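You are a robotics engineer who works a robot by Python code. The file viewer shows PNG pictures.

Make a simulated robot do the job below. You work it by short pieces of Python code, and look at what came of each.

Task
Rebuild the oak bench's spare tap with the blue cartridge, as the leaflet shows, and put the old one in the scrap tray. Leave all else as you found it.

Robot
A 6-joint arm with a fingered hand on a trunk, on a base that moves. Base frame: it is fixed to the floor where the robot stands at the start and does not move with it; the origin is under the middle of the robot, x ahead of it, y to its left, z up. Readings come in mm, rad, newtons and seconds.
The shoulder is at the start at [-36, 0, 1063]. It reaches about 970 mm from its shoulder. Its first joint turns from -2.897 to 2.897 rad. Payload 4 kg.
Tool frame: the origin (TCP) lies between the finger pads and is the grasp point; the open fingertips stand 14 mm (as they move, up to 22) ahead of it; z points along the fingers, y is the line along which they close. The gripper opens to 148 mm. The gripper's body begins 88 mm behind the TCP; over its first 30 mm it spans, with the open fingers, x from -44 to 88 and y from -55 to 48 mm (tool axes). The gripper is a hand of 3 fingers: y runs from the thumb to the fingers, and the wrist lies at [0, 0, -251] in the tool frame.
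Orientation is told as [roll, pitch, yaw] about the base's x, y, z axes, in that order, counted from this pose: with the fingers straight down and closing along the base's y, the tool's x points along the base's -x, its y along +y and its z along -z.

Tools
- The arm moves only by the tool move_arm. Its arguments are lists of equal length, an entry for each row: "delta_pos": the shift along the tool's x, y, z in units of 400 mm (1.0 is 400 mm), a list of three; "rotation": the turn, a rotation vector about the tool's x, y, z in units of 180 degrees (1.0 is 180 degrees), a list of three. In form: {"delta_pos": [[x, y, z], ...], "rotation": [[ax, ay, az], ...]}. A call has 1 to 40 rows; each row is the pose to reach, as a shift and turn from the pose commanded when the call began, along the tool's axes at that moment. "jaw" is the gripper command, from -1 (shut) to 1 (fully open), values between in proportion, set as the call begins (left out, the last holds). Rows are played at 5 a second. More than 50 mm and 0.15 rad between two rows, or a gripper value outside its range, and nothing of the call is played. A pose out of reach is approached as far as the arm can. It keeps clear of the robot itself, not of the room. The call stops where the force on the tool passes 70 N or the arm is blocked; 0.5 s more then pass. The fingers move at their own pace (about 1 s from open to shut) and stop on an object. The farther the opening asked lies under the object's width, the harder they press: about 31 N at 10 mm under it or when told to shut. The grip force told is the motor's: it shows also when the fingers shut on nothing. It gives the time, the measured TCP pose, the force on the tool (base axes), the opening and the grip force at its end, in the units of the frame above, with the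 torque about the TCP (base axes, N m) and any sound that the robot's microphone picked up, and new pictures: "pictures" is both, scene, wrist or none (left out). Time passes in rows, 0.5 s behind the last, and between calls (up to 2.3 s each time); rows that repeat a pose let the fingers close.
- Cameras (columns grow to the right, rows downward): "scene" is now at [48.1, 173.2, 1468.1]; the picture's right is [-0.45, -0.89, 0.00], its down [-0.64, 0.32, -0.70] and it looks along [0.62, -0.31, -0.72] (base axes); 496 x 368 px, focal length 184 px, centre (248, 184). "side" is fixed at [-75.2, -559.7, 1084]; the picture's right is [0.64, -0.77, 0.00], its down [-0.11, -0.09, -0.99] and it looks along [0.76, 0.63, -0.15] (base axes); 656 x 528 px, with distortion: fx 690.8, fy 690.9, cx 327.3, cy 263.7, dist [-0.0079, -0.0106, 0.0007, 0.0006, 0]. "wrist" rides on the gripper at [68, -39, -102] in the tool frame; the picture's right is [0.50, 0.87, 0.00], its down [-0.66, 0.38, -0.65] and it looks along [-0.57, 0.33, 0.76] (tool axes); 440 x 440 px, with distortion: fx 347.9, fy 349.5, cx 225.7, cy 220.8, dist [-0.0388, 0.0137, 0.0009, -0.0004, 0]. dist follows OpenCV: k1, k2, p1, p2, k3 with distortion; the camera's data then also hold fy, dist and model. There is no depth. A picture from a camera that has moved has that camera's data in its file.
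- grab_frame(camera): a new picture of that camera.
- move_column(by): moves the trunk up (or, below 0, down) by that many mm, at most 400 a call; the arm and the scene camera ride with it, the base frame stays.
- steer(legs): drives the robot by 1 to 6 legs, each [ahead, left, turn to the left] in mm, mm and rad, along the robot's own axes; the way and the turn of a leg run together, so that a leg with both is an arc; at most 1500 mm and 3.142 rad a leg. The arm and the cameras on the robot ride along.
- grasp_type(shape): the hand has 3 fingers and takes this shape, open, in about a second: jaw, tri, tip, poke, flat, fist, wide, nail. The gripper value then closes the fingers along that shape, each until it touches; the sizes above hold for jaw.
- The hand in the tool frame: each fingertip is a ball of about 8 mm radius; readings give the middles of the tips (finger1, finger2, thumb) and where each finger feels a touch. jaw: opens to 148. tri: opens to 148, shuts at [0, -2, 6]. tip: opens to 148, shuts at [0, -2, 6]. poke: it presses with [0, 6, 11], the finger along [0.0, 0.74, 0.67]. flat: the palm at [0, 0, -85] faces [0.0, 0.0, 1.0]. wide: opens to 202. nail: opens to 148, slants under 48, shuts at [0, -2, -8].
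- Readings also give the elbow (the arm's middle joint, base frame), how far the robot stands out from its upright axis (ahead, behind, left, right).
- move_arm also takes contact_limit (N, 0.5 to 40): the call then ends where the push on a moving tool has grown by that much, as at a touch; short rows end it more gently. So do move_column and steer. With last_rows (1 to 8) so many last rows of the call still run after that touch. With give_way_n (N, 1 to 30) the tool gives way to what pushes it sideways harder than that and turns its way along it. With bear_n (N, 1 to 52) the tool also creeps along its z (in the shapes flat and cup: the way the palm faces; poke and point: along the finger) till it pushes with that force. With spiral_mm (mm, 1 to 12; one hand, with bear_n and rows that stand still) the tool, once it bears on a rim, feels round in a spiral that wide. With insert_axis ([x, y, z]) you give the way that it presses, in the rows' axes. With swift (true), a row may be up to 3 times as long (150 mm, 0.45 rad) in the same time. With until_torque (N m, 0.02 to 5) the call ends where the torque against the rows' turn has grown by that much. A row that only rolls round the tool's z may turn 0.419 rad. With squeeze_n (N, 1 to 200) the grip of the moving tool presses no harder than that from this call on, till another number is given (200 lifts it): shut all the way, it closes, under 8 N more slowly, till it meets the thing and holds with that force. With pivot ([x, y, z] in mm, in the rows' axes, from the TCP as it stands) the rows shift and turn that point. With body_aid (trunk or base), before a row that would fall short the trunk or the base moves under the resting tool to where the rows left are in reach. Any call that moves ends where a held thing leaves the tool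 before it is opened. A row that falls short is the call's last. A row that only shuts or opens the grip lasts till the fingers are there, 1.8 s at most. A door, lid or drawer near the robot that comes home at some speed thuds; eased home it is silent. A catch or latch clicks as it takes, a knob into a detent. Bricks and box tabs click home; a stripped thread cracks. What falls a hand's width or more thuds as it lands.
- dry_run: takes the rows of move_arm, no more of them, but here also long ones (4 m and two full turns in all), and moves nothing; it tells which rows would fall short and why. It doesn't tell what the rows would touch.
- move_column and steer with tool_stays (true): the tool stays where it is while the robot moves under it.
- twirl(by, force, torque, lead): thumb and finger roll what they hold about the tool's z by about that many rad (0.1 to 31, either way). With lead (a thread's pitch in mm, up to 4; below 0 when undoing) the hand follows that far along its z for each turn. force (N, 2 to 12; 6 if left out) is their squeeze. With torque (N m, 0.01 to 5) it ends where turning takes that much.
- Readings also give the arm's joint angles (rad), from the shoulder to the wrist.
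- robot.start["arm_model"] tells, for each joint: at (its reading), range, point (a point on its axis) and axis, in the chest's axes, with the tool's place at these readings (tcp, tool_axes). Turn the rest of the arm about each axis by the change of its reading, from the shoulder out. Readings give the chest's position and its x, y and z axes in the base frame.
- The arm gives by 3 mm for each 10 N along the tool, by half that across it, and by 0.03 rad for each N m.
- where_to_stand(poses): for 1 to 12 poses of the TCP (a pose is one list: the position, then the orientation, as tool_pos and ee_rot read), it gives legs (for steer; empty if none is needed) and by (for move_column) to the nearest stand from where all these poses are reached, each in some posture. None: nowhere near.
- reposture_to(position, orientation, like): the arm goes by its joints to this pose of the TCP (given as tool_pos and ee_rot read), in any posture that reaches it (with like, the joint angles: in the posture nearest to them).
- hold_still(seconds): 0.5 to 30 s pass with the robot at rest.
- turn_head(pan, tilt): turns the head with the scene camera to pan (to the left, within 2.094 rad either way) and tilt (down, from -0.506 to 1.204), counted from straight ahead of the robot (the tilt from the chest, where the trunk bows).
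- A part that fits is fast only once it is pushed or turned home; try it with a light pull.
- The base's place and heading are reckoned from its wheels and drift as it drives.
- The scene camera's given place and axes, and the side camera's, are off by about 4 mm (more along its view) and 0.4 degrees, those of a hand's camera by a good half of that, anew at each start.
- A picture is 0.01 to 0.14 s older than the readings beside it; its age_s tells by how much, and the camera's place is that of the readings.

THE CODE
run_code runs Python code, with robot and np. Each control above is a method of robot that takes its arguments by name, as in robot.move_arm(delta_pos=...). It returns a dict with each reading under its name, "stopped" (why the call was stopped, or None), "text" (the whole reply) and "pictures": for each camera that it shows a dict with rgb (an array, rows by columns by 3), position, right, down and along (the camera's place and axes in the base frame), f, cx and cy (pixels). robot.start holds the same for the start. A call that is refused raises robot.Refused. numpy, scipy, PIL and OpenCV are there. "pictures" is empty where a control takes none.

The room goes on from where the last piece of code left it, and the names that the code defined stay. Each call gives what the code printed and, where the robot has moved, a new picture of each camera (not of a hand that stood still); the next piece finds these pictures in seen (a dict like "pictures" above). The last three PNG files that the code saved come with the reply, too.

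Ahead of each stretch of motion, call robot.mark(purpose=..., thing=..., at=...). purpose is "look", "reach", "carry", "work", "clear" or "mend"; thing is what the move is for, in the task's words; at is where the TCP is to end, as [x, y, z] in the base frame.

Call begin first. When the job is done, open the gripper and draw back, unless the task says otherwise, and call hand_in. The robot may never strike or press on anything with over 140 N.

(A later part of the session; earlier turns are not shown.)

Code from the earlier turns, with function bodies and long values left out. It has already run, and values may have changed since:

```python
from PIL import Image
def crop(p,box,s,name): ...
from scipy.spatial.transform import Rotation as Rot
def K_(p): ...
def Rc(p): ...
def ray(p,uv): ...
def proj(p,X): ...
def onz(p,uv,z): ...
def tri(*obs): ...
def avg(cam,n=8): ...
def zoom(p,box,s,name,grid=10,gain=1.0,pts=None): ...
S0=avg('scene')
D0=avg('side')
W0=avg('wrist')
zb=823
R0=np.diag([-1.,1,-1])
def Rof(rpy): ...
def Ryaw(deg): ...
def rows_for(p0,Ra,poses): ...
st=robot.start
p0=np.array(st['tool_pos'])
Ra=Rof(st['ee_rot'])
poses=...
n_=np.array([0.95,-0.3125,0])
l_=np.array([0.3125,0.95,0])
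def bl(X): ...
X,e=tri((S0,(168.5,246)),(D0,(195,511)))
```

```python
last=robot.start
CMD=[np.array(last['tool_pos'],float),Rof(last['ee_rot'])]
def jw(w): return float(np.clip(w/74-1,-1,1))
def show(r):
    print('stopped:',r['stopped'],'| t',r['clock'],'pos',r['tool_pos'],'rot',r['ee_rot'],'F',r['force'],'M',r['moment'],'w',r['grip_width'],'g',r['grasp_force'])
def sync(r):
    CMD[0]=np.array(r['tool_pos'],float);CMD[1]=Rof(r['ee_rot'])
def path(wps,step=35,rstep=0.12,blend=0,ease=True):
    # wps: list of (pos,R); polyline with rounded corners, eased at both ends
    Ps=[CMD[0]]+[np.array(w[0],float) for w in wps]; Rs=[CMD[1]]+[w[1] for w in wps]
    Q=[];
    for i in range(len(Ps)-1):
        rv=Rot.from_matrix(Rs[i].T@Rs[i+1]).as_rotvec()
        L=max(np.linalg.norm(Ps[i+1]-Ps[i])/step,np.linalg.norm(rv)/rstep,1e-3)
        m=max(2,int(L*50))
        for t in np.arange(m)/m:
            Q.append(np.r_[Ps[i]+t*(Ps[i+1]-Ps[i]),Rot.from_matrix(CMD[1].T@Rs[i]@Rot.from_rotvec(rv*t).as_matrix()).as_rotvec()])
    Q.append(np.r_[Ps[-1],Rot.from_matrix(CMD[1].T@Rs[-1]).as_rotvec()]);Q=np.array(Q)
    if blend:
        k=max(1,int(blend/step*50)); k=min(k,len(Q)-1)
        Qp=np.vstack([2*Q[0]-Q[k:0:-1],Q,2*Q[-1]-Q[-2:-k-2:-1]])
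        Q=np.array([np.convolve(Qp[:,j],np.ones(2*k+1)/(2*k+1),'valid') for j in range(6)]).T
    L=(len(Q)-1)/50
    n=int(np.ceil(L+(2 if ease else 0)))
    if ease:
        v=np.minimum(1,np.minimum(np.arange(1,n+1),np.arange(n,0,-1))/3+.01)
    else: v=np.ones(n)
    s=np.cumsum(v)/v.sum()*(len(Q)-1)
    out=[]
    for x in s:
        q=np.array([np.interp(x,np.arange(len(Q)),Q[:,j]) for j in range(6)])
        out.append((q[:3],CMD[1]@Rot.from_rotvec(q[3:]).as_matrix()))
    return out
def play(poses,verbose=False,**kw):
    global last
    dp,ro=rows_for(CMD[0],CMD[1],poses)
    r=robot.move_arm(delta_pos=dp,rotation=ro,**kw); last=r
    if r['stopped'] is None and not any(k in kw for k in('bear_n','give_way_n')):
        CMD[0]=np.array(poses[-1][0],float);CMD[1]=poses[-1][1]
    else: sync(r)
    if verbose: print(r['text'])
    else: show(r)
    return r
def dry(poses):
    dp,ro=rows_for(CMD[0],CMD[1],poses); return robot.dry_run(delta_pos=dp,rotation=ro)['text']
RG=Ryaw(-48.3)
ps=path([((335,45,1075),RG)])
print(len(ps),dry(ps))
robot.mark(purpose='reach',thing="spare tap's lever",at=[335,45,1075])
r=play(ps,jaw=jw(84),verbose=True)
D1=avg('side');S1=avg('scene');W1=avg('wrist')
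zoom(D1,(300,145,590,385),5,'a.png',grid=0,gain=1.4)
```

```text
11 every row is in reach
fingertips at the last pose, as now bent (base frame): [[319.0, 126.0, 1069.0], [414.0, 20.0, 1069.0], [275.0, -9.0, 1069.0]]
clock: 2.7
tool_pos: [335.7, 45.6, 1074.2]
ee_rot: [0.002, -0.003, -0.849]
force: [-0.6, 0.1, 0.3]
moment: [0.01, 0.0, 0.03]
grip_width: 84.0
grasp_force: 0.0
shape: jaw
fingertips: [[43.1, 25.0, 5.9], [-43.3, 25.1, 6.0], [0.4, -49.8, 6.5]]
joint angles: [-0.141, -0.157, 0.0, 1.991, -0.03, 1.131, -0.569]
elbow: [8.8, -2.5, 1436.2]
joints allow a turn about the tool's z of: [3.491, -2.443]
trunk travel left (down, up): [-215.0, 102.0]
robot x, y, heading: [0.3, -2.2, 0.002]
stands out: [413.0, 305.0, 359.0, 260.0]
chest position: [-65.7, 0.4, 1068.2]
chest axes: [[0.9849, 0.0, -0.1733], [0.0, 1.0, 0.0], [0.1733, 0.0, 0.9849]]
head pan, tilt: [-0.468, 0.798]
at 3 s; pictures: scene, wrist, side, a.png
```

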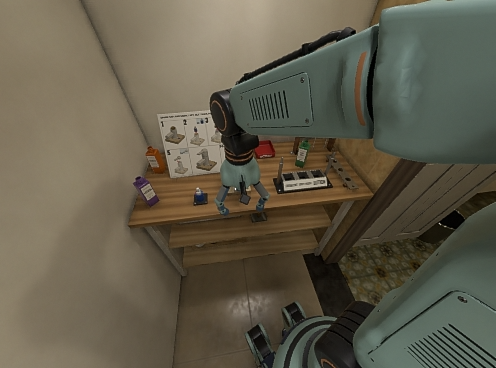

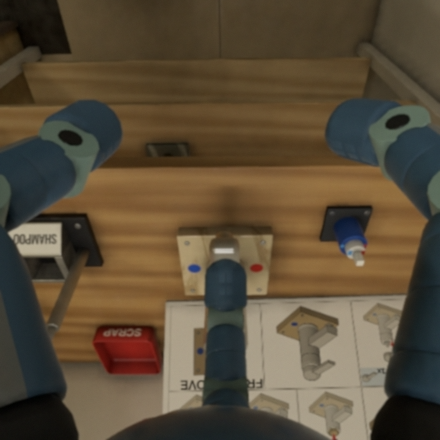

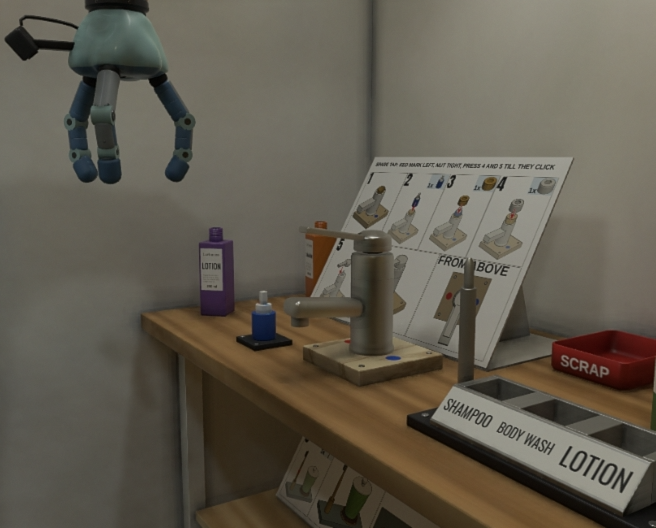

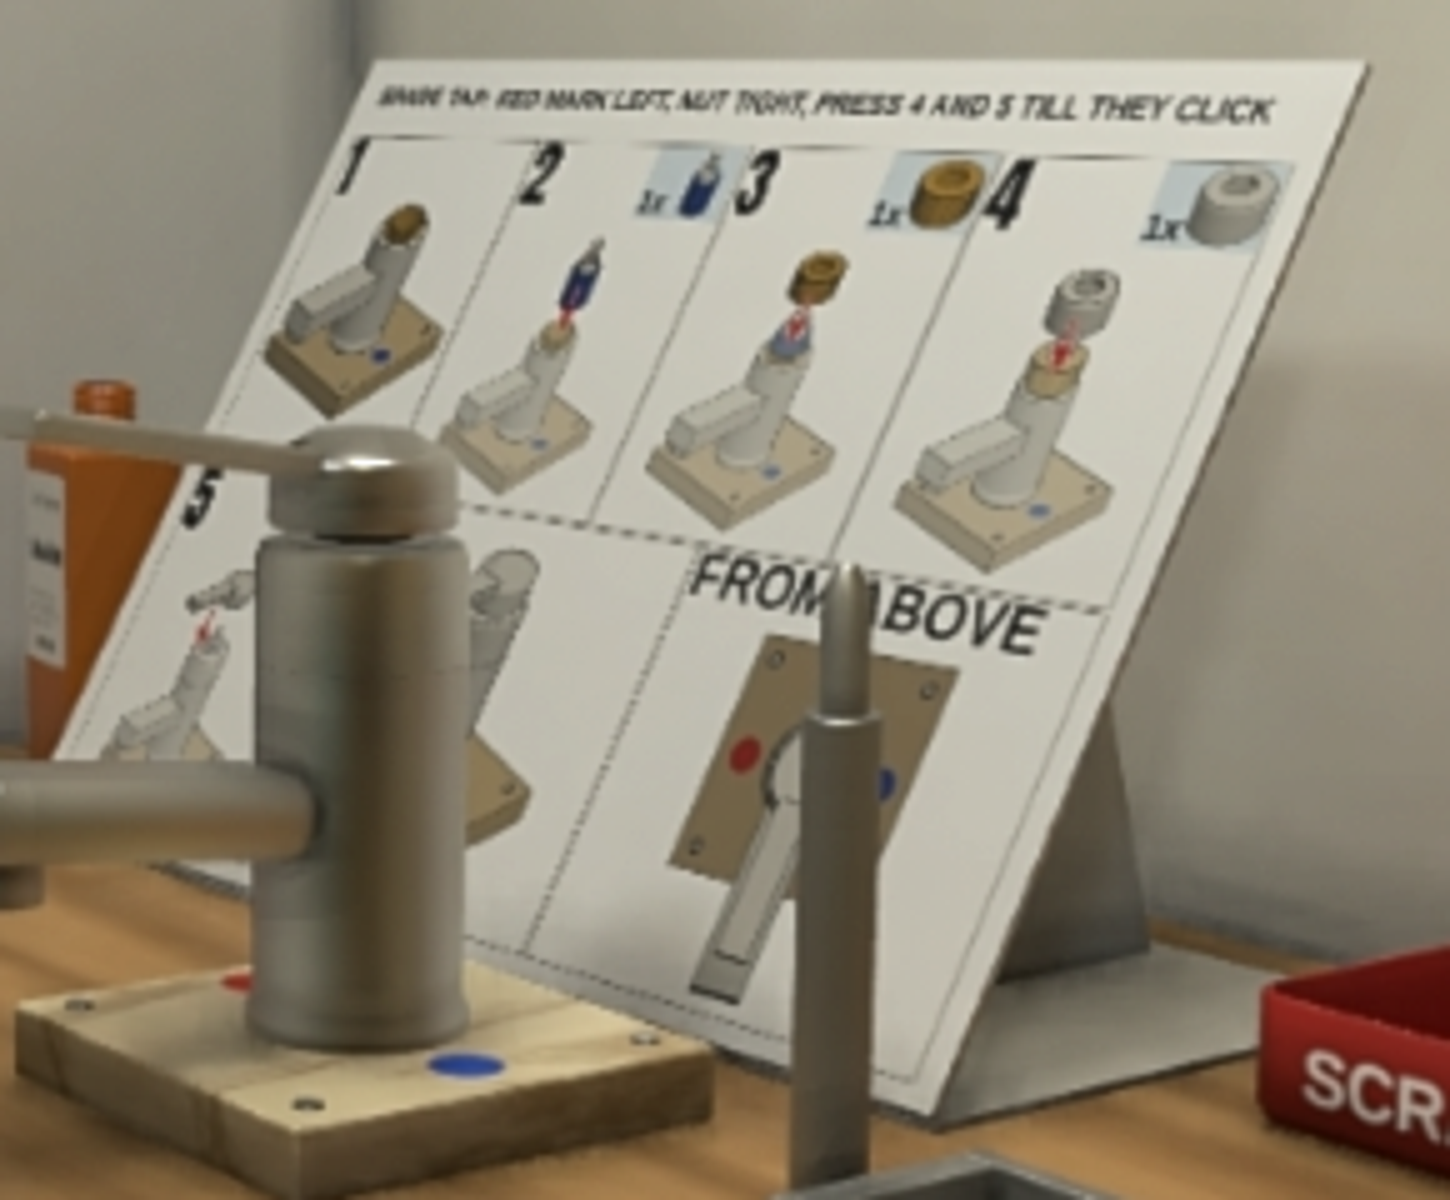

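```python
zoom(W1,(165,195,385,310),6.5,'a.png',gain=1.3)
zoom(W1,(0,200,180,390),6,'b.png',gain=1.3)
zoom(D1,(40,20,220,200),6,'c.png',gain=1.5)
```

```text
at 3 s; pictures: a.png, b.png, c.png
```

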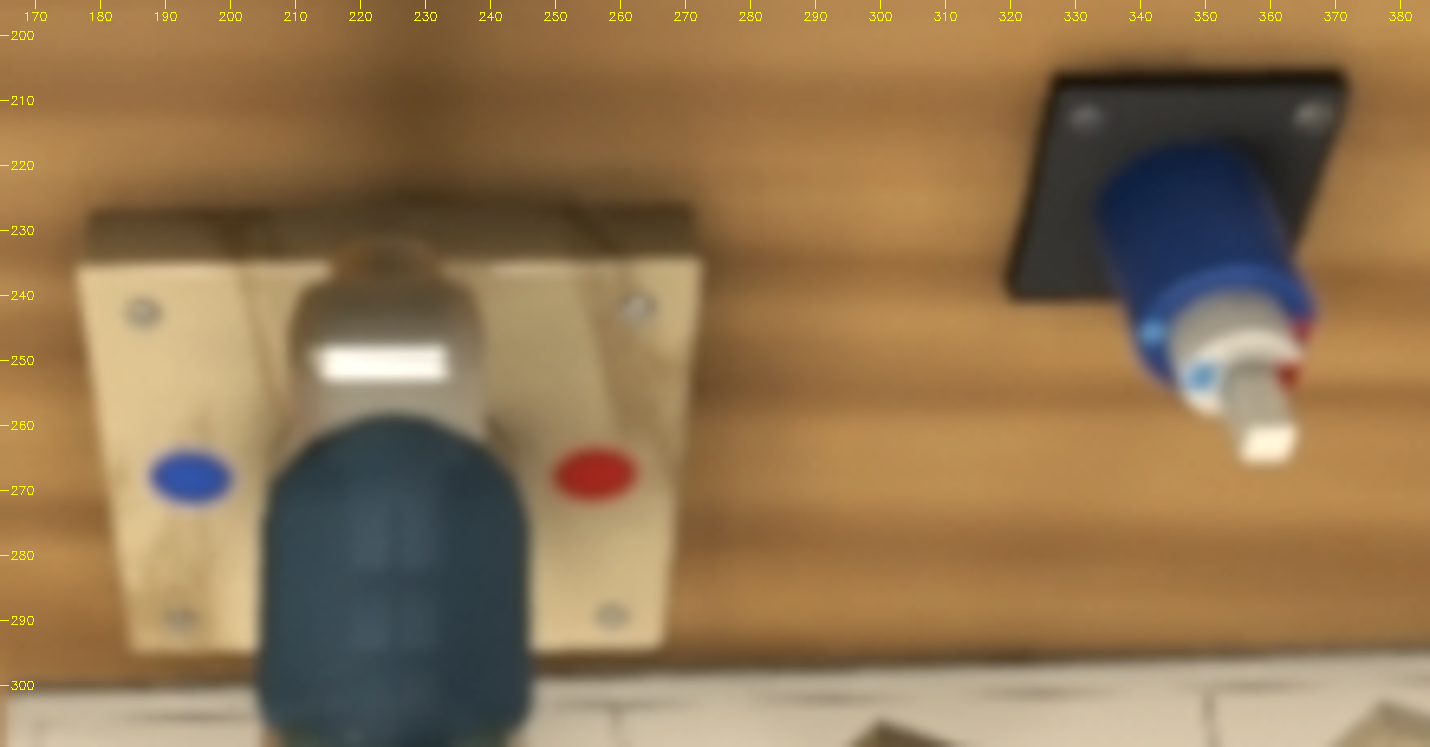

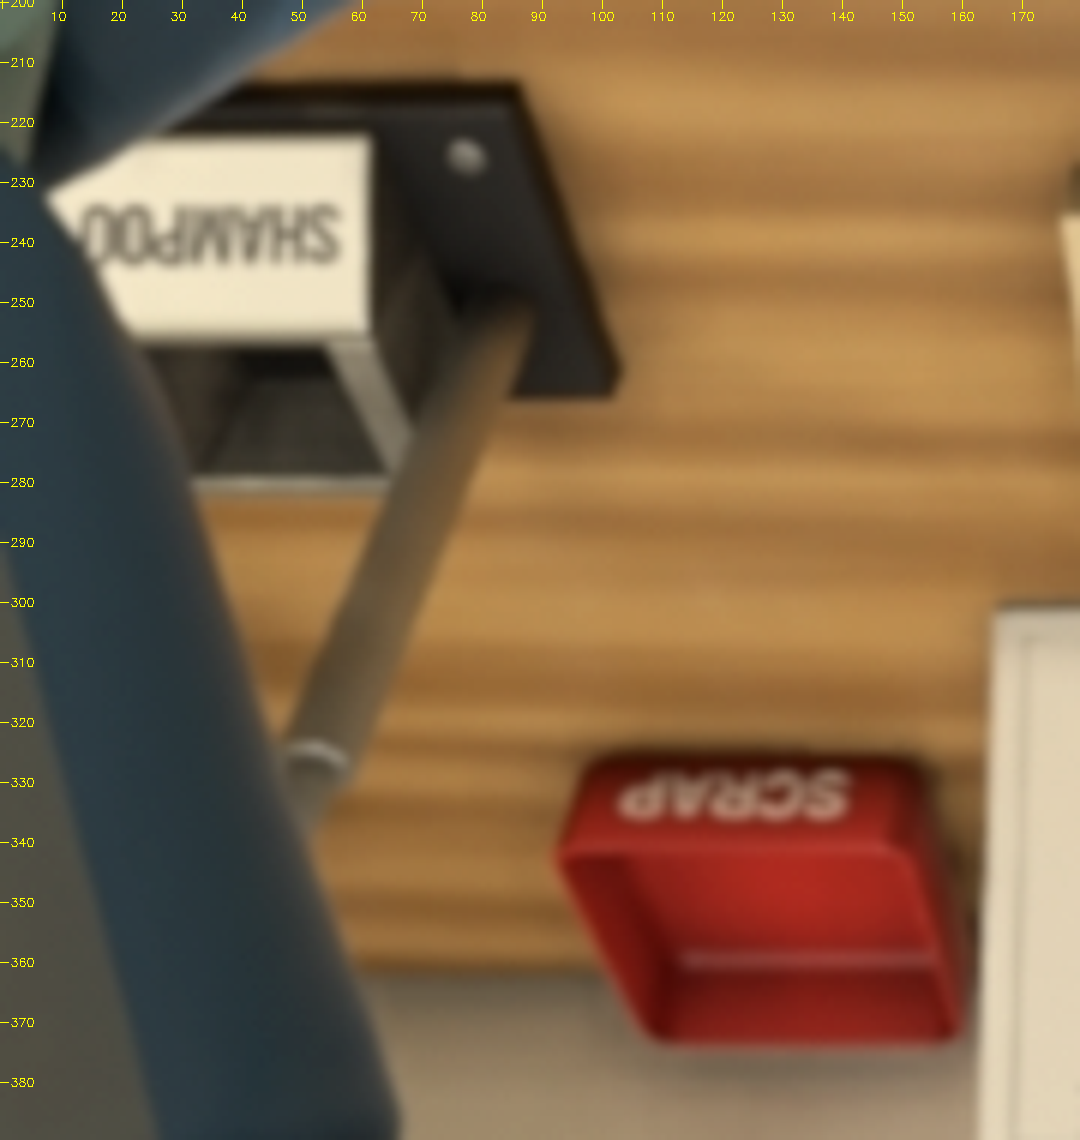

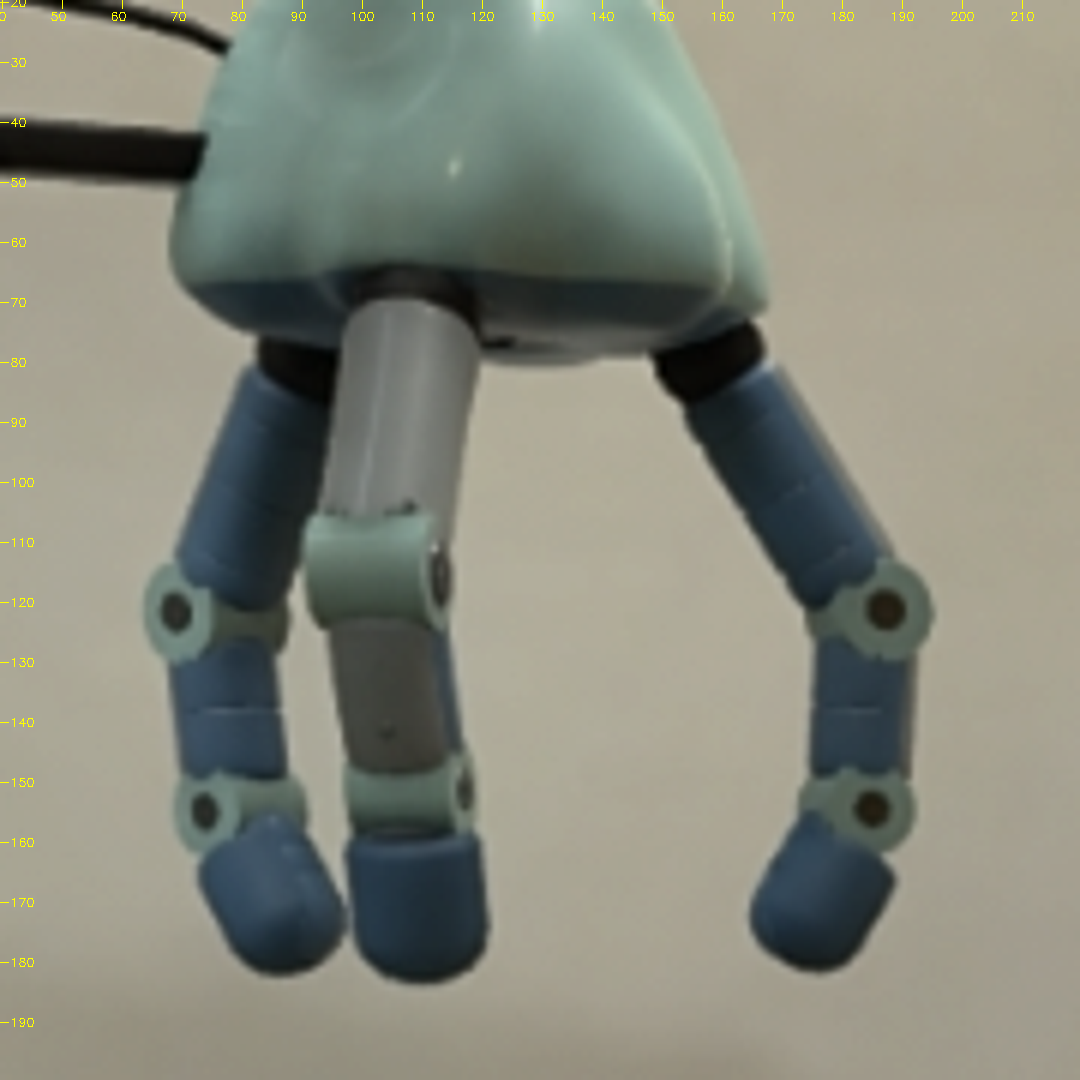

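```python
R_W1=dict(last)
robot.mark(purpose='reach',thing="spare tap's lever",at=[550,-30,1075])
r=robot.steer(legs=[[215,-75,0]]); last=r; print(r['text']); sync(r)
D2=avg('side');S2=avg('scene');W2=avg('wrist')
```

```text
clock: 4.9
tool_pos: [548.9, -30.6, 1075.4]
ee_rot: [0.004, -0.003, -0.848]
force: [-0.8, -0.3, -0.5]
moment: [0.02, -0.02, 0.01]
grip_width: 84.0
grasp_force: 0.0
shape: jaw
fingertips: [[43.1, 25.0, 5.9], [-43.3, 25.1, 6.0], [0.4, -49.8, 6.5]]
joint angles: [-0.141, -0.159, 0.0, 1.993, -0.028, 1.131, -0.572]
elbow: [222.2, -77.6, 1437.3]
trunk travel left (down, up): [-215.0, 102.0]
robot x, y, heading: [215.3, -73.4, 0.001]
stands out: [412.0, 305.0, 359.0, 260.0]
chest position: [147.4, -76.8, 1067.1]
chest axes: [[0.9849, 0.0004, -0.173], [-0.0004, 1.0, -0.0001], [0.173, 0.0001, 0.9849]]
head pan, tilt: [-0.468, 0.798]
at 5 s; pictures: scene, wrist, side
```

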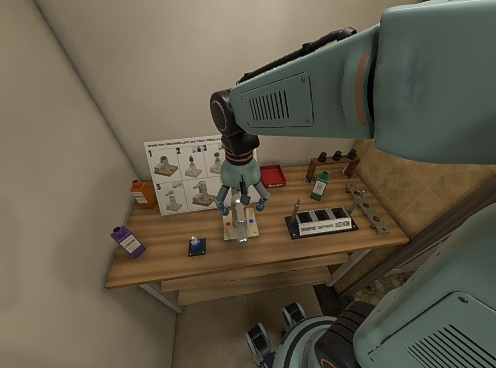

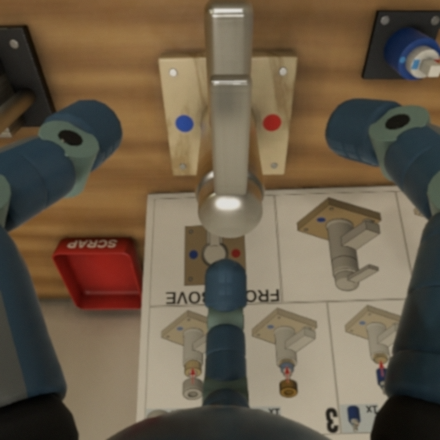

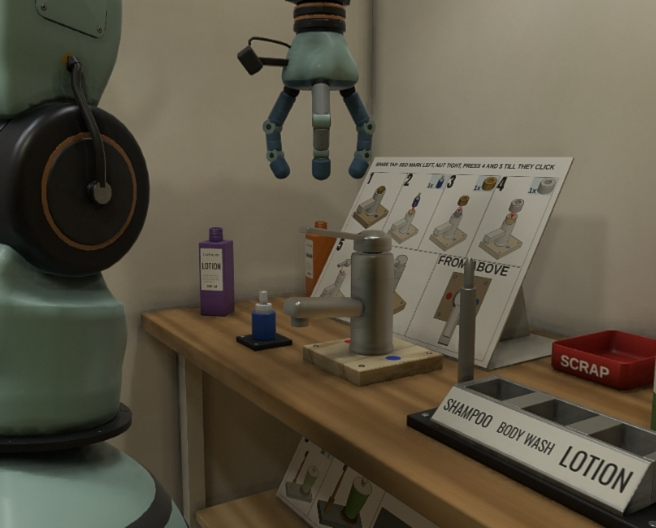

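```python
R_W2=dict(last)
zoom(W2,(145,0,315,250),5,'a.png',gain=1.3)
zoom(W2,(350,0,440,95),10,'b.png',gain=1.3)
im=np.rot90(W2['rgb'][180:440,130:440],2)
Image.fromarray(np.clip(im*1.4,0,255).astype(np.uint8)).resize((310*4,260*4),Image.BICUBIC).save('c.png')
```

```text
at 5 s; pictures: a.png, b.png, c.png
```

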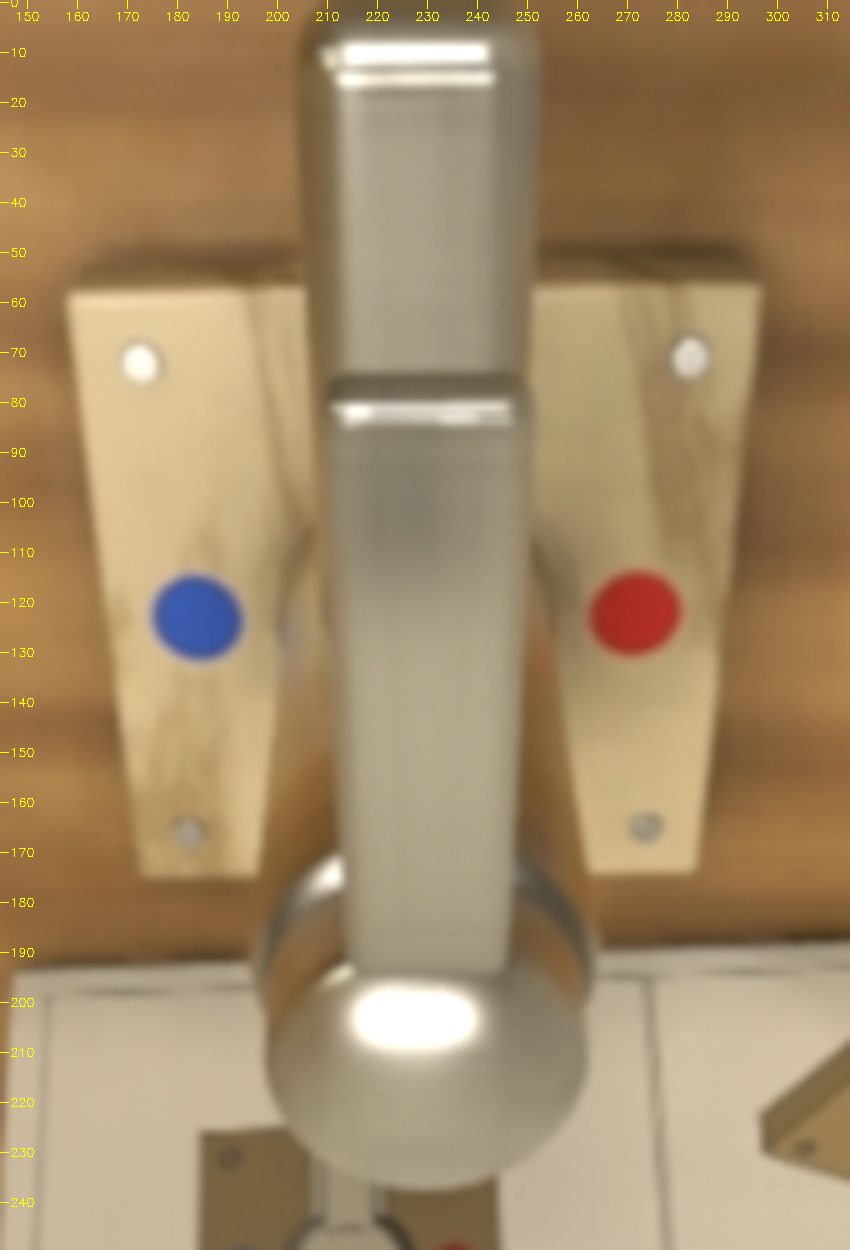

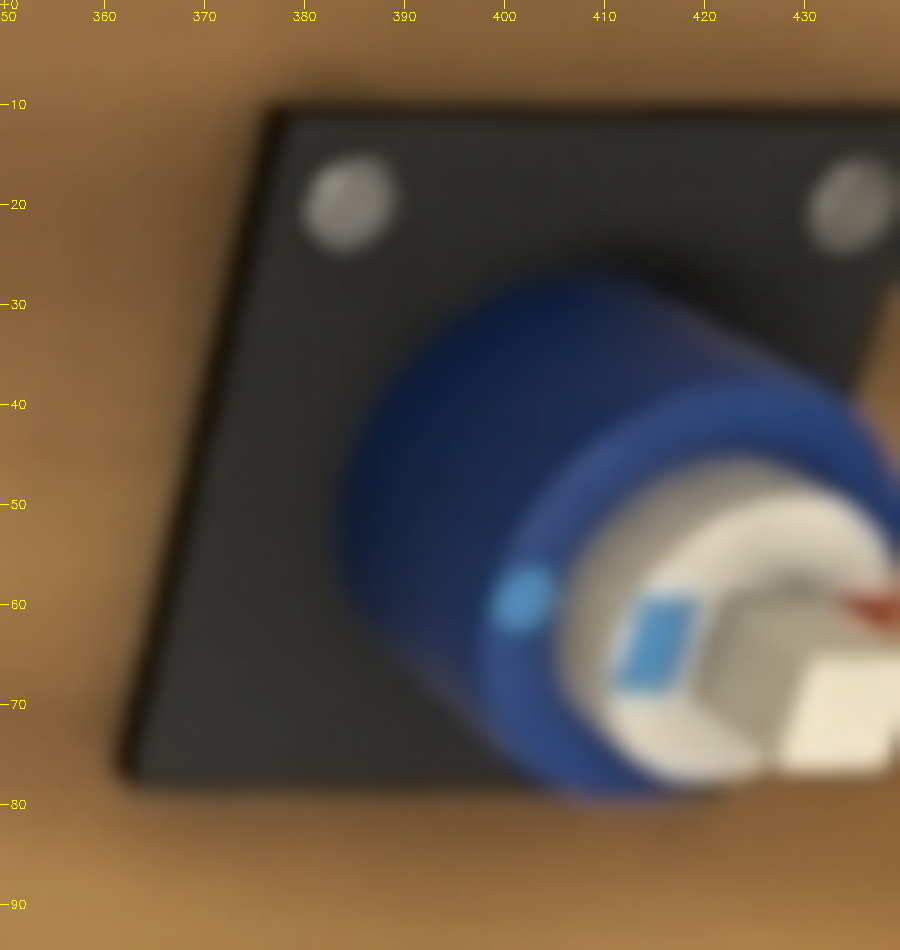

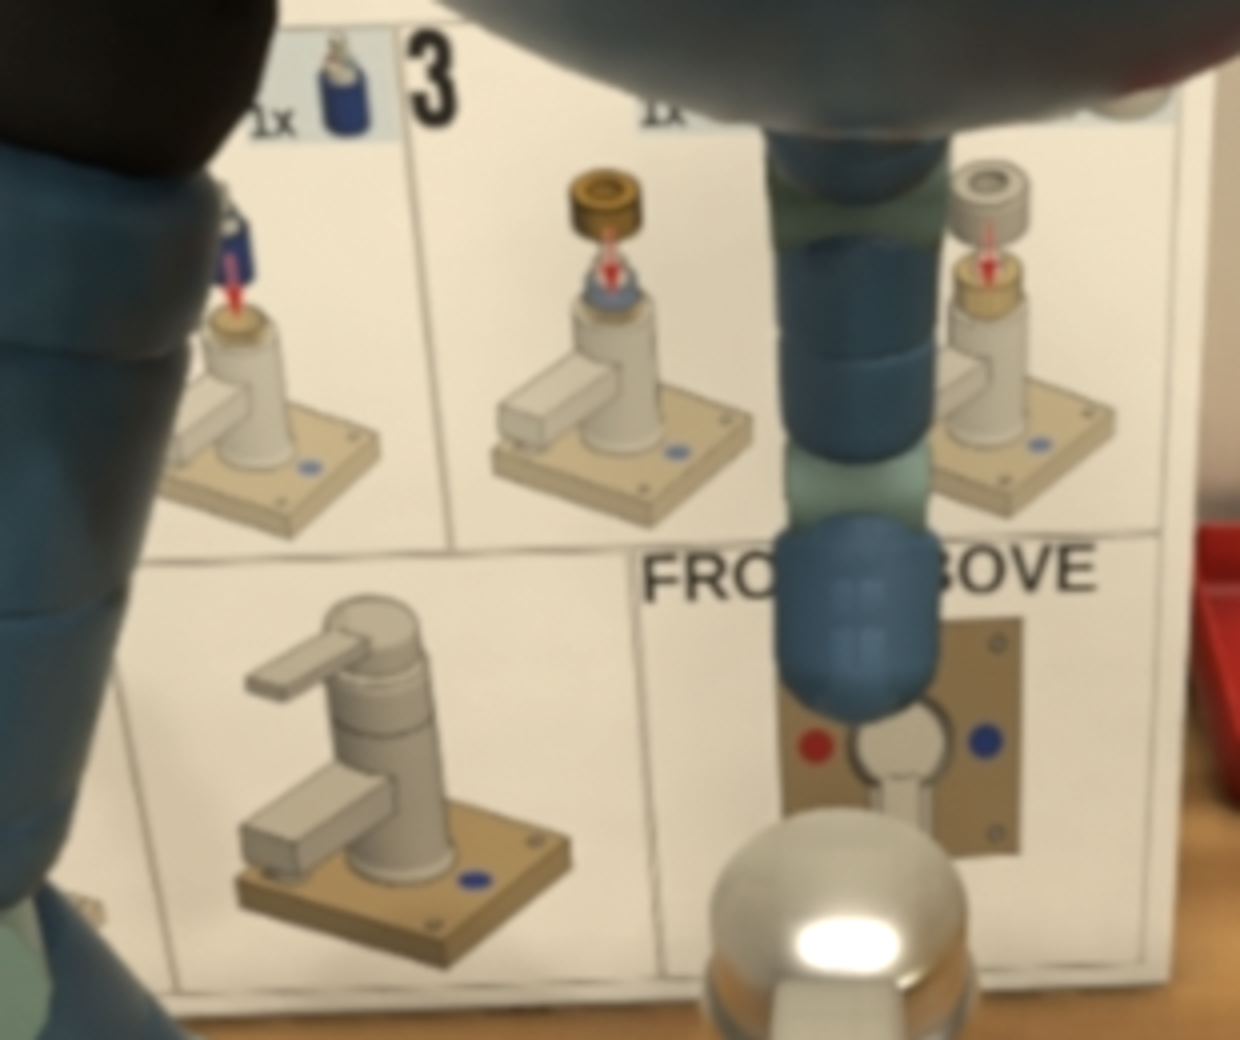

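```python
zoom(D2,(255,110,405,300),6,'a.png',gain=1.5)
zoom(S2,(180,190,300,265),11,'b.png',gain=1.2)
zoom(W2,(0,0,150,320),3.5,'c.png',gain=1.3)
```

```text
at 5 s; pictures: a.png, b.png, c.png
```

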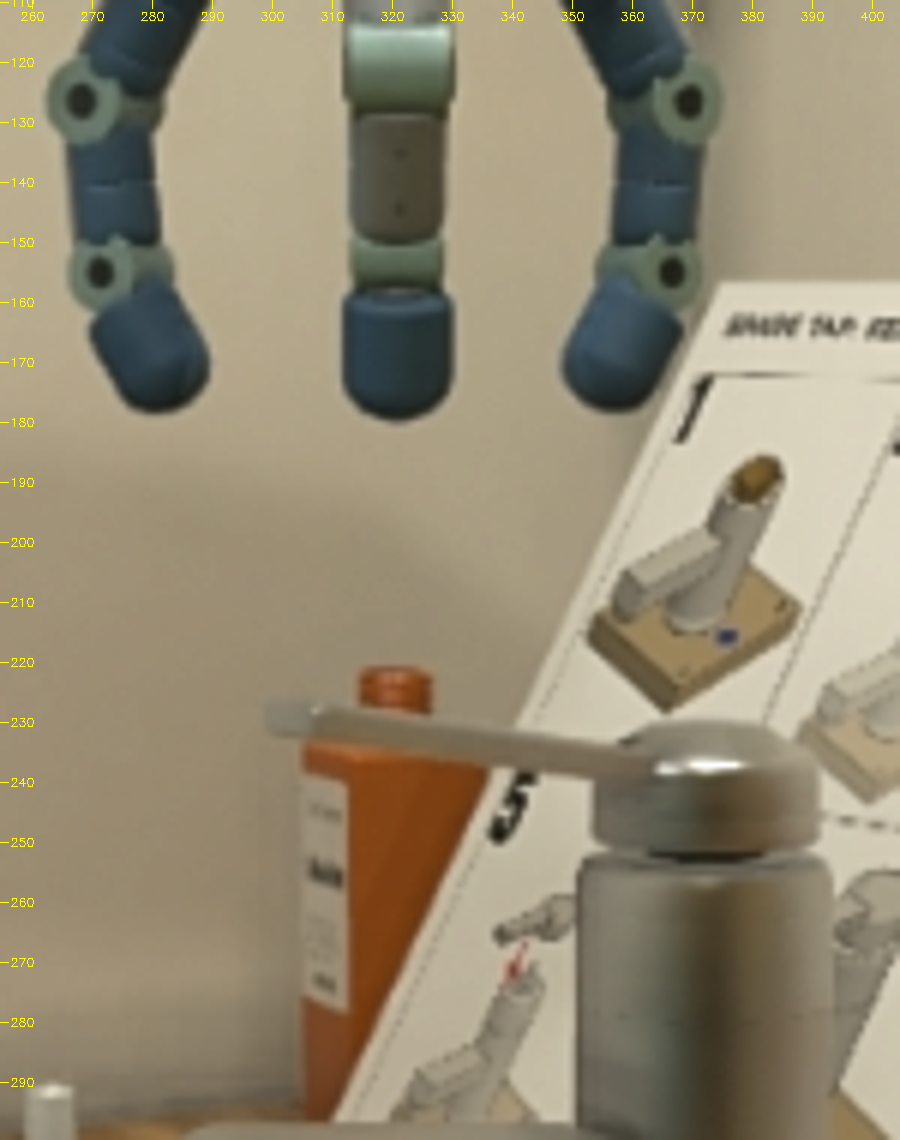

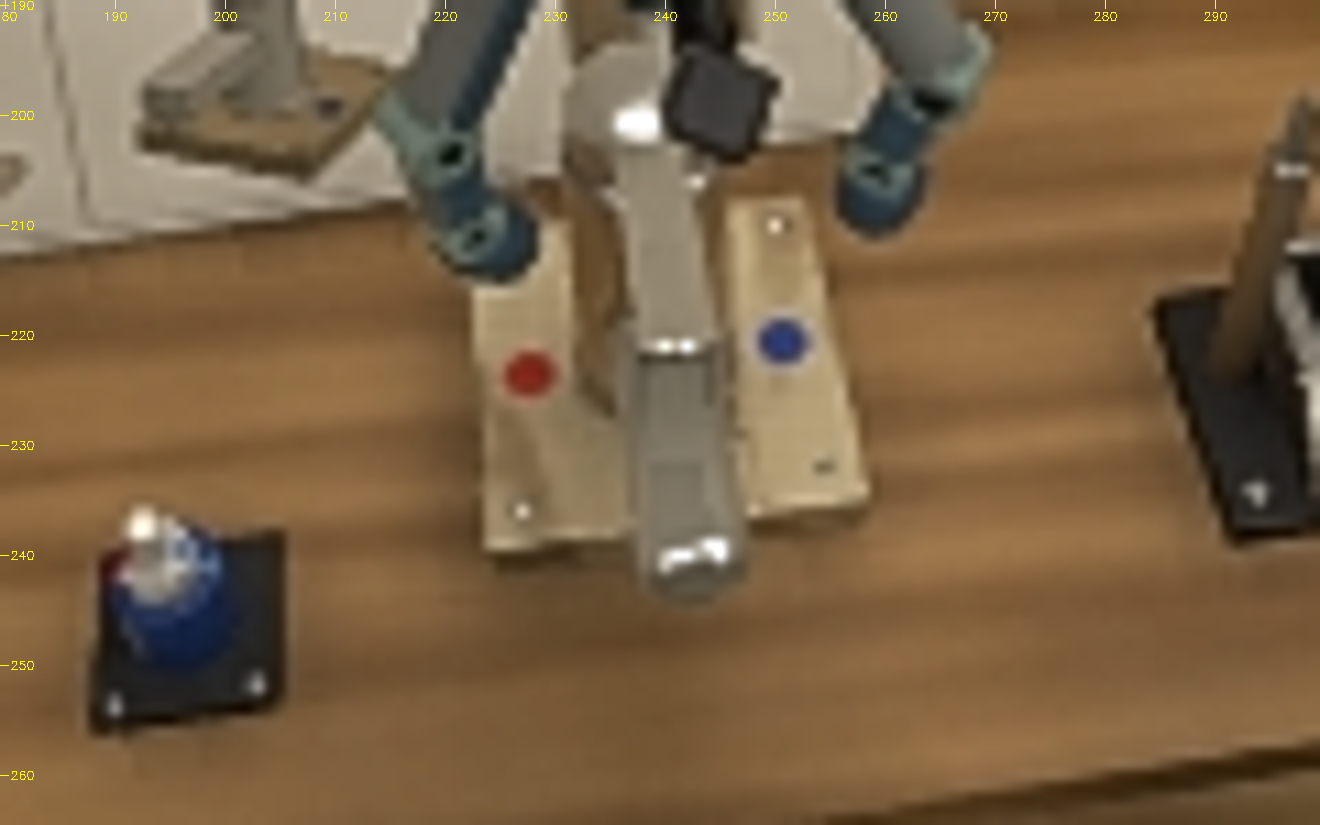

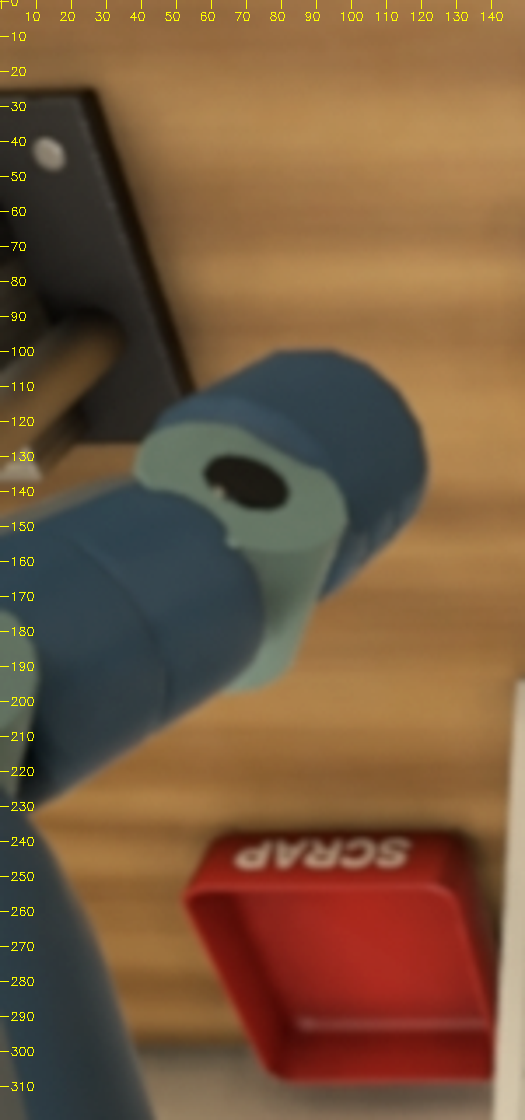

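```python
from scipy.optimize import least_squares
def darkc(p,uv,rad):
    g=p['rgb'].astype(float).sum(2); u,v=uv; Y,X=np.mgrid[:g.shape[0],:g.shape[1]]
    m=(X-u)**2+(Y-v)**2<rad**2; lo=np.percentile(g[m],3); hi=np.percentile(g[m],80)
    w=np.clip(((lo+hi)/2-g)/(hi-lo)*3+.5,0,1)*m
    return (float((w*X).sum()/w.sum()),float((w*Y).sum()/w.sum()))
def tool_of(r): return np.array(r['tool_pos'],float),Rof(r['ee_rot'])
VIEWS={'W0':(W0,'wrist',0),'W1':(W1,'wrist',0),'W2':(W2,'wrist',1),'S0':(S0,'scene',0),'S2':(S2,'scene',1),'D':(D2,'side',1)}
OBS=[]
def ob(v,d,s):
    for k,uv in d.items(): OBS.append((v,k,np.array(uv,float),s))
ob('S0',{'blue':(244.3,180.2),'red':(225.3,182.2),'FR':(250.3,190),'FL':(222.6,192.6),'BR':(246.2,171.3),'BL':(220.7,173.6),'sFL':(224.7,190.5),'sFR':(247.2,188),'sBR':(244.3,173),'sBL':(223.2,175.1),'stem':(197.2,187.8),'cR':(205.5,201.7),'cL':(194.6,203),'cad':(279,189.9)},.4)
ob('S2',{'blue':(250.7,220.5),'red':(227.6,223.5),'FR':(258.5,234.6),'FL':(223.6,239.5),'BR':(252.5,207.4),'sFL':(227,235.8),'sFR':(254.3,232),'sBR':(250,210),'stem':(192.5,237.2),'cR':(202.8,251.7),'cL':(190,253.6),'cad':(293.7,234.3)},.4)
ob('D',{'blue':(392.7,357.6),'FR':(358.7,371),'FL':(302.7,346),'BR':(442,354.5),'sFL':(315.3,345.7),'sFR':(361,365.5),'sBR':(428.5,352.5),'FRb':(358.7,386),'stem':(263,291.3),'cR':(256,343.7),'cL':(242.7,336),'cad':(424.6,414.4),'leafBR':(486.5,368)},.5)
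ob('W0',{'FR':(239,304),'FL':(299.5,345.3),'BR':(168,342.5),'sFL':(287.3,346),'sBR':(180,343.5),'FRb':(239.5,293),'stem':(349.5,408.5),'cR':(344.3,350.7),'cL':(359,363)},.7)
ob('W1',{'blue':(193.9,268),'red':(256,267.5),'FR':(176.3,235.3),'FL':(272.6,234.3),'BR':(184.6,295),'BL':(266.5,294.3),'sFL':(262.7,241.8),'sFR':(186.5,242.6),'sBR':(192.2,290),'sBL':(258.6,289.3),'FRb':(178.2,226.8),'stem':(359.6,262.8),'cR':(331.6,212.5),'cL':(366.4,212.2),'cad':(77.3,225.6),'leafBR':(165.3,301.5)},.4)
ob('W2',{'blue':(184,123),'red':(271.6,122.2),'FR':(158,58),'FL':(297,56.5),'BR':(172.6,175.2),'BL':(283.5,173.9),'sFL':(282.5,71.1),'sFR':(172.6,72),'sBR':(182.3,165.9),'sBL':(273.7,165),'stem':(434.5,71),'cR':(384.6,19.9),'cL':(435,20),'cad':(13.7,43.6),'leafBR':(147.5,194.2)},.4)
# hinge dots on the fingers: (view, finger dir deg in tool, side, joint, uv, tool pose, epoch)
HD=[]
for uv,f,s,j in [((268,126.5),30,-1,0),((271.3,155),30,-1,1),((369.5,126.5),150,1,0),((366.6,155),150,1,1)]: HD.append(('D',f,s,j,darkc(D2,uv,4.2),tool_of(R_W2),1))
for uv,f,s,j in [((69,121.5),30,-1,0),((73.7,154.8),30,-1,1),((187.2,121.1),150,1,0),((184.8,154.5),150,1,1)]: HD.append(('D',f,s,j,darkc(D1,uv,4.6),tool_of(R_W1),0))
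for uv,f,s,j in [((70.3,137.5),-90,1,1),((397,122),30,-1,1)]: HD.append(('W2',f,s,j,darkc(W2,uv,15),tool_of(R_W2),1))
print([h[4] for h in HD])
def corr(p,x):
    q=dict(p);R=Rc(p); q['position']=np.array(p['position'])+R.T@x[:3]
    R2=Rot.from_rotvec(x[3:6]).as_matrix().T@R; q['right'],q['down'],q['along']=R2; return q
def drift(p,d):
    q=dict(p);Rz=Rot.from_euler('z',d[2]).as_matrix()
    q['position']=Rz@np.array(p['position'])+[d[0],d[1],0]
    for k in('right','down','along'): q[k]=Rz@np.array(p[k])
    return q
BOARD={'blue':(0,-1,'d'),'red':(0,1,'d'),'FR':(-1,-1,'c'),'FL':(-1,1,'c'),'BR':(1,-1,'c'),'BL':(1,1,'c'),'sFR':(-1,-1,'s'),'sFL':(-1,1,'s'),'sBR':(1,-1,'s'),'sBL':(1,1,'s'),'FRb':(-1,-1,'b')}
FREE={'stem':[616,126,896],'cR':[585,110,829],'cL':[600,155,829],'cad':[500,-220,835],'leafBR':[700,-183,828]}
def unpack(x):
    c={'wrist':x[0:6],'scene':x[6:12],'side':x[12:18]};d=x[18:21];b=x[21:30];h=x[30:36]
    Pt={}
    Rz=Rot.from_euler('z',b[3]).as_matrix()
    for k,(a,l,t) in BOARD.items():
        hh={'d':b[4],'c':b[5],'s':b[6],'b':b[5]}[t]
        Pt[k]=b[:3]+Rz@np.array([a*hh,l*hh,{'b':-b[7],'s':b[8]}.get(t,0)])
    for i,k in enumerate(FREE): Pt[k]=x[36+3*i:39+3*i]
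    return c,d,b,h,Pt
def camv(v,c,d):
    p,t,e=VIEWS[v]; q=corr(p,c[t]); return drift(q,d) if e==0 else q
def res(x,det=False):
    c,d,b,h,Pt=unpack(x); cams={v:camv(v,c,d) for v in VIEWS}; out=[];dd=[]
    for v,k,uv,s in OBS:
        e=proj(cams[v],Pt[k])-uv; out+=list(e/s); dd.append((v,k,e))
    for v,f,s,j,uv,(tp,tR),e in HD:
        r_,t_,z_=h[3*j:3*j+3];a=np.radians(f)
        X=tp+tR@np.array([r_*np.cos(a)-s*t_*np.sin(a),r_*np.sin(a)+s*t_*np.cos(a),z_])
        if e==0: X=Rot.from_euler('z',d[2]).as_matrix()@X+[d[0],d[1],0]
        e=proj(cams[v],X)-uv; out+=list(e/(.5 if v=='D' else 2)); dd.append((v,(f,j),e))
    out+=list(c['wrist']/[2,2,3,.004,.004,.004])+list(c['scene']/[4,4,6,.007,.007,.007])+list(c['side']/[6,6,8,.009,.009,.009])+list(d/[5,5,.01])+[b[8]/.7,(h[1]-10)/1.5,(h[4]-9)/1.5]
    return dd if det else np.array(out)
x0=np.r_[np.zeros(21),[632,-52,843,-.32,45,64,52,18,0],[60,10,-48,56,9,-14],np.array(list(FREE.values()),float).ravel()]
def solve(x0):
    so=least_squares(res,x0,x_scale='jac',loss='soft_l1',f_scale=2)
    c,d,b,h,Pt=unpack(so.x); sd=np.sqrt(np.diag(np.linalg.inv(so.jac.T@so.jac)))
    print('rms',np.sqrt(np.mean(so.fun**2)))
    for k in c: print(k,c[k][:3],np.degrees(c[k][3:]))
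    print('drift',d[:2],np.degrees(d[2]));print('board',b,np.degrees(b[3]),'sd',sd[21:24]);print('hinge',h)
    for k in FREE: print(k,Pt[k])
    print([(v,k,e.round(1).tolist()) for v,k,e in res(so.x,True) if np.linalg.norm(e)>1.0])
    return so.x
XS=solve(x0)
CC,DR,BB,HH,PT=unpack(XS)
```

```text
[(268.08404693942276, 126.36948937519824), (271.33073496659244, 155.0022271714922), (369.375630421626, 126.57413758321567), (366.50192702980473, 154.99743062692704), (68.91383871556286, 121.58515781791644), (73.64507120915945, 154.76151912873502), (187.18381736544137, 121.20067523340339), (184.8411741602773, 154.40696026365669), (70.22316416542559, 137.28852102188108), (397.40859803575097, 122.11595507843715)]
rms 0.8575906177429001
wrist [-2.01 -1.52 -4.57] [-0.32  0.37 -0.03]
scene [ 4.28  0.89 -2.44] [-0.51 -0.06 -0.44]
side [4.22 4.19 0.16] [-0.01 -0.42 -0.26]
drift [-0.81 -1.18] -0.03457640673115176
board [625.67 -53.73 838.47  -0.31  45.8   64.79  52.2   18.3    0.58] -17.779083863461587 sd [0.52 0.59 2.6 ]
hinge [ 63.41  11.36 -44.18  60.25   9.84 -10.47]
stem [608.99 125.23 895.08]
cR [580.26 110.6  826.68]
cL [594.1  154.36 827.58]
cad [ 490.43 -218.8   831.22]
leafBR [ 692.32 -182.96  824.26]
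[('D', 'BR', [1.1, -0.2]), ('W2', (-90, 1), [-3.9, -15.3]), ('W2', (30, 1), [-2.1, 1.4])]
at 5 s; pictures: none, as the robot has not moved
```

```python
HD=[h for h in HD if h[1]!=-90]
XS=solve(XS); CC,DR,BB,HH,PT=unpack(XS)
def cw(p): return corr(p,CC['wrist'])
def cd(p): return corr(p,CC['side'])
def cs(p): return corr(p,CC['scene'])
def onaxis(p,uv,xy):
    o,v=ray(p,uv); t=((np.array(xy)-o[:2])@v[:2])/(v[:2]@v[:2]); X=o+t*v
    nrm=np.array([v[1],-v[0]])/np.linalg.norm(v[:2])
    return round(float((X[:2]-xy)@nrm),2),round(float(X[2]),2)
T=BB[:2].copy()
for k,uv in {'cap L':(353.3,245),'cap R':(391.3,245),'cap top':(372,229.5),'cap shoulder':(391,239.5),'cap bot':(391,249.5),'collar top':(392,252.5),'col L':(350.8,262),'col R':(393.4,262),'seam':(393,278),'body L':(350,335),'body R':(392.3,335)}.items():
    print(k,onaxis(cd(D2),uv,T))
C=PT['stem'][:2].copy()
for k,uv in {'stem top':(263,291),'stem L':(258.8,297),'stem R':(267.3,297),'neck topL':(255.3,304),'neck topR':(271.2,304),'body topL':(251.5,312),'body topR':(275.3,312),'bot L':(252,337),'bot R':(275,337)}.items():
    print(k,onaxis(cd(D2),uv,C))
def circ(c,r,z,n=48):
    a=np.linspace(0,2*np.pi,n,endpoint=False); return np.c_[c[0]+r*np.cos(a),c[1]+r*np.sin(a),np.full(n,z)]
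zoom(W2,(180,150,280,250),9,'a.png',gain=1.3,pts=np.vstack([proj(cw(W2),circ(T,24,985)),proj(cw(W2),circ(T,26.5,965))]))
print('tray',[onz(cw(W2),uv,854) for uv in[(52,254),(128,252),(77,308),(146,308)]])
print('tray2',[tri((cw(W2),a),(cd(D2),b)) for a,b in[((129,252.5),(552,342)),((52,254.5),(618,361))]])
```

```text
rms 0.59758344322306
wrist [ 0.91 -0.69 -3.  ] [-0.28  0.11  0.11]
scene [ 2.22  0.42 -0.38] [-0.54  0.03 -0.24]
side [1.03 3.87 3.35] [-0.03 -0.2  -0.25]
drift [0.2  0.01] -0.07090224522208664
board [627.19 -52.7  838.38  -0.31  45.7   64.65  52.09  18.25   0.58] -18.03415709831885 sd [0.62 0.67 2.42]
hinge [ 63.73  10.47 -43.61  61.7    7.84 -10.01]
stem [611.37 125.99 894.77]
cR [582.63 111.47 826.49]
cL [596.63 155.04 827.36]
cad [ 491.49 -216.99  831.24]
leafBR [ 693.12 -182.07  824.28]
[('D', 'BR', [1.0, -0.2]), ('W2', (30, 1), [-1.8, -0.8])]
cap L (-24.09, 973.72)
cap R (23.52, 974.29)
cap top (-0.88, 993.46)
cap shoulder (23.02, 981.21)
cap bot (23.24, 968.6)
collar top (24.56, 964.83)
col L (-27.04, 952.1)
col R (26.52, 952.83)
seam (26.38, 932.43)
body L (-27.22, 857.48)
body R (26.81, 858.61)
stem top (-0.07, 895.1)
stem L (-6.09, 886.52)
stem R (5.93, 886.34)
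neck topL (-11.16, 876.48)
neck topR (11.38, 876.13)
body topL (-16.67, 864.99)
body topR (17.12, 864.43)
bot L (-16.41, 828.44)
bot R (16.42, 827.77)
tray [array([ 723.76, -337.26,  854.  ]), array([ 753.49, -236.47,  854.  ]), array([ 842.16, -378.51,  854.  ]), array([ 877.05, -273.  ,  854.  ])]
tray2 [(array([ 756.79, -237.58,  853.38]), [1.4, 1.4]), (array([ 719.64, -331.32,  857.79]), [2.0, 2.0])]
at 5 s; pictures: a.png
```

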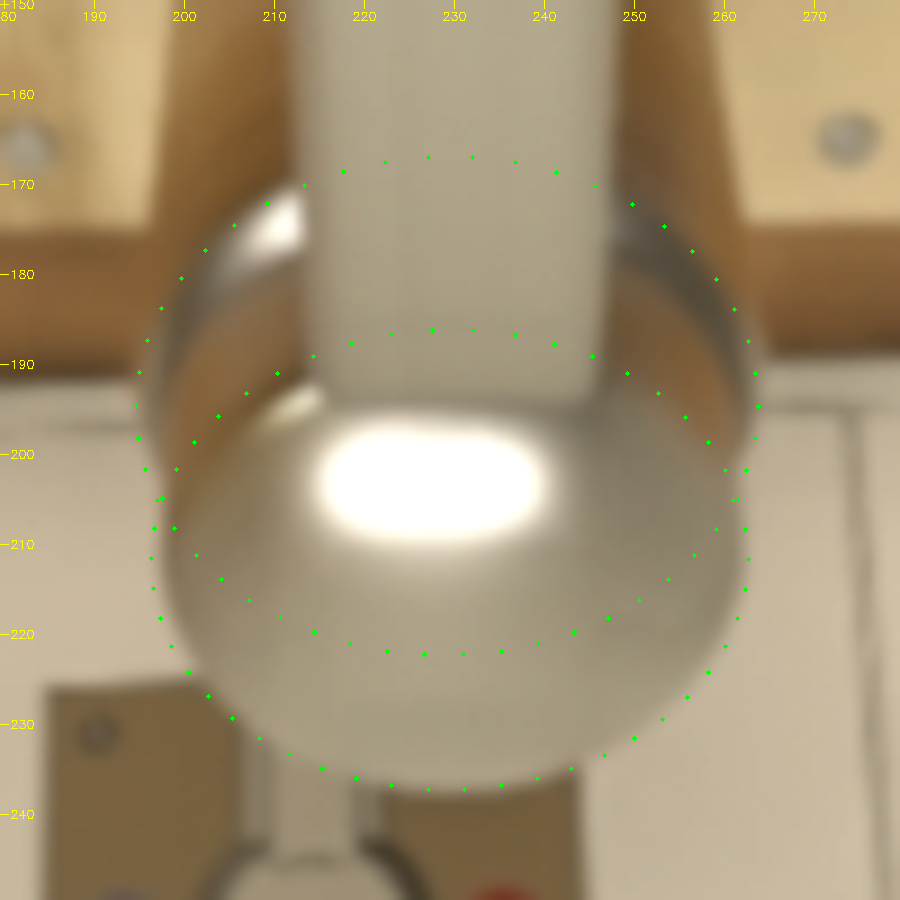

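```python
T=np.array([627.0,-52.5]); TH=np.radians(-18.0)
n_=np.array([np.cos(TH),np.sin(TH),0]); l_=np.array([-np.sin(TH),np.cos(TH),0])
RG=Ryaw(-48.0)
def at(xy,z): return np.array([xy[0],xy[1],z],float)
def nl(n,l): return (n*n_+l*l_)[:2]
def tipsw(r):
    p,R=tool_of(r); return p+np.array(r['fingertips'])@R.T
def tipc(r):
    t=tipsw(r); A=2*(t[1:,:2]-t[0,:2]); b=(t[1:,:2]**2).sum(1)-(t[0,:2]**2).sum(); c=np.linalg.solve(A,b)
    return c,np.linalg.norm(t[0,:2]-c)-8,t[:,2]
print(bl(at(T,0)))
ps=path([(at(T,1040),RG),(at(T,980.5),RG)],step=22,blend=18)
robot.mark(purpose='reach',thing="spare tap's lever",at=[*T,980.5])
r=play(ps,jaw=jw(68),verbose=True)
D3=avg('side',4);W3=avg('wrist',4);R_W3=dict(r)
print(tipc(r))
zoom(D3,(300,190,440,300),9,'a.png',gain=1.5)
zoom(W3,(60,60,400,400),3,'b.png',gain=1.3,grid=20,pts=np.vstack([proj(cw(W3),circ(T,23.5,981)),proj(cw(W3),circ(T,26.5,963))]))
```

```text
[612.54 143.82   0.  ]
clock: 7.1
tool_pos: [626.7, -53.6, 977.8]
ee_rot: [0.001, 0.0, -0.837]
force: [0.8, 0.3, 0.6]
moment: [-0.03, -0.01, 0.0]
grip_width: 67.6
grasp_force: 0.0
shape: jaw
fingertips: [[35.9, 20.9, 6.1], [-35.6, 20.9, 6.5], [-0.3, -42.2, 5.5]]
joint angles: [-0.052, 0.14, 0.0, 1.908, -0.01, 0.922, -0.674]
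elbow: [328.4, -73.2, 1409.2]
joints allow a turn about the tool's z of: [3.665, -2.269]
trunk travel left (down, up): [-215.0, 102.0]
robot x, y, heading: [215.5, -73.5, 0.001]
stands out: [488.0, 305.0, 359.0, 260.0]
chest position: [147.9, -77.0, 1067.2]
chest axes: [[0.9849, 0.0004, -0.1732], [-0.0004, 1.0, 0.0], [0.1732, 0.0001, 0.9849]]
head pan, tilt: [-0.468, 0.798]
(array([626.21, -53.84]), np.float64(33.67836339706651), array([971.72, 971.32, 972.26]))
at 7 s; pictures: scene, wrist, side, a.png, b.png
```

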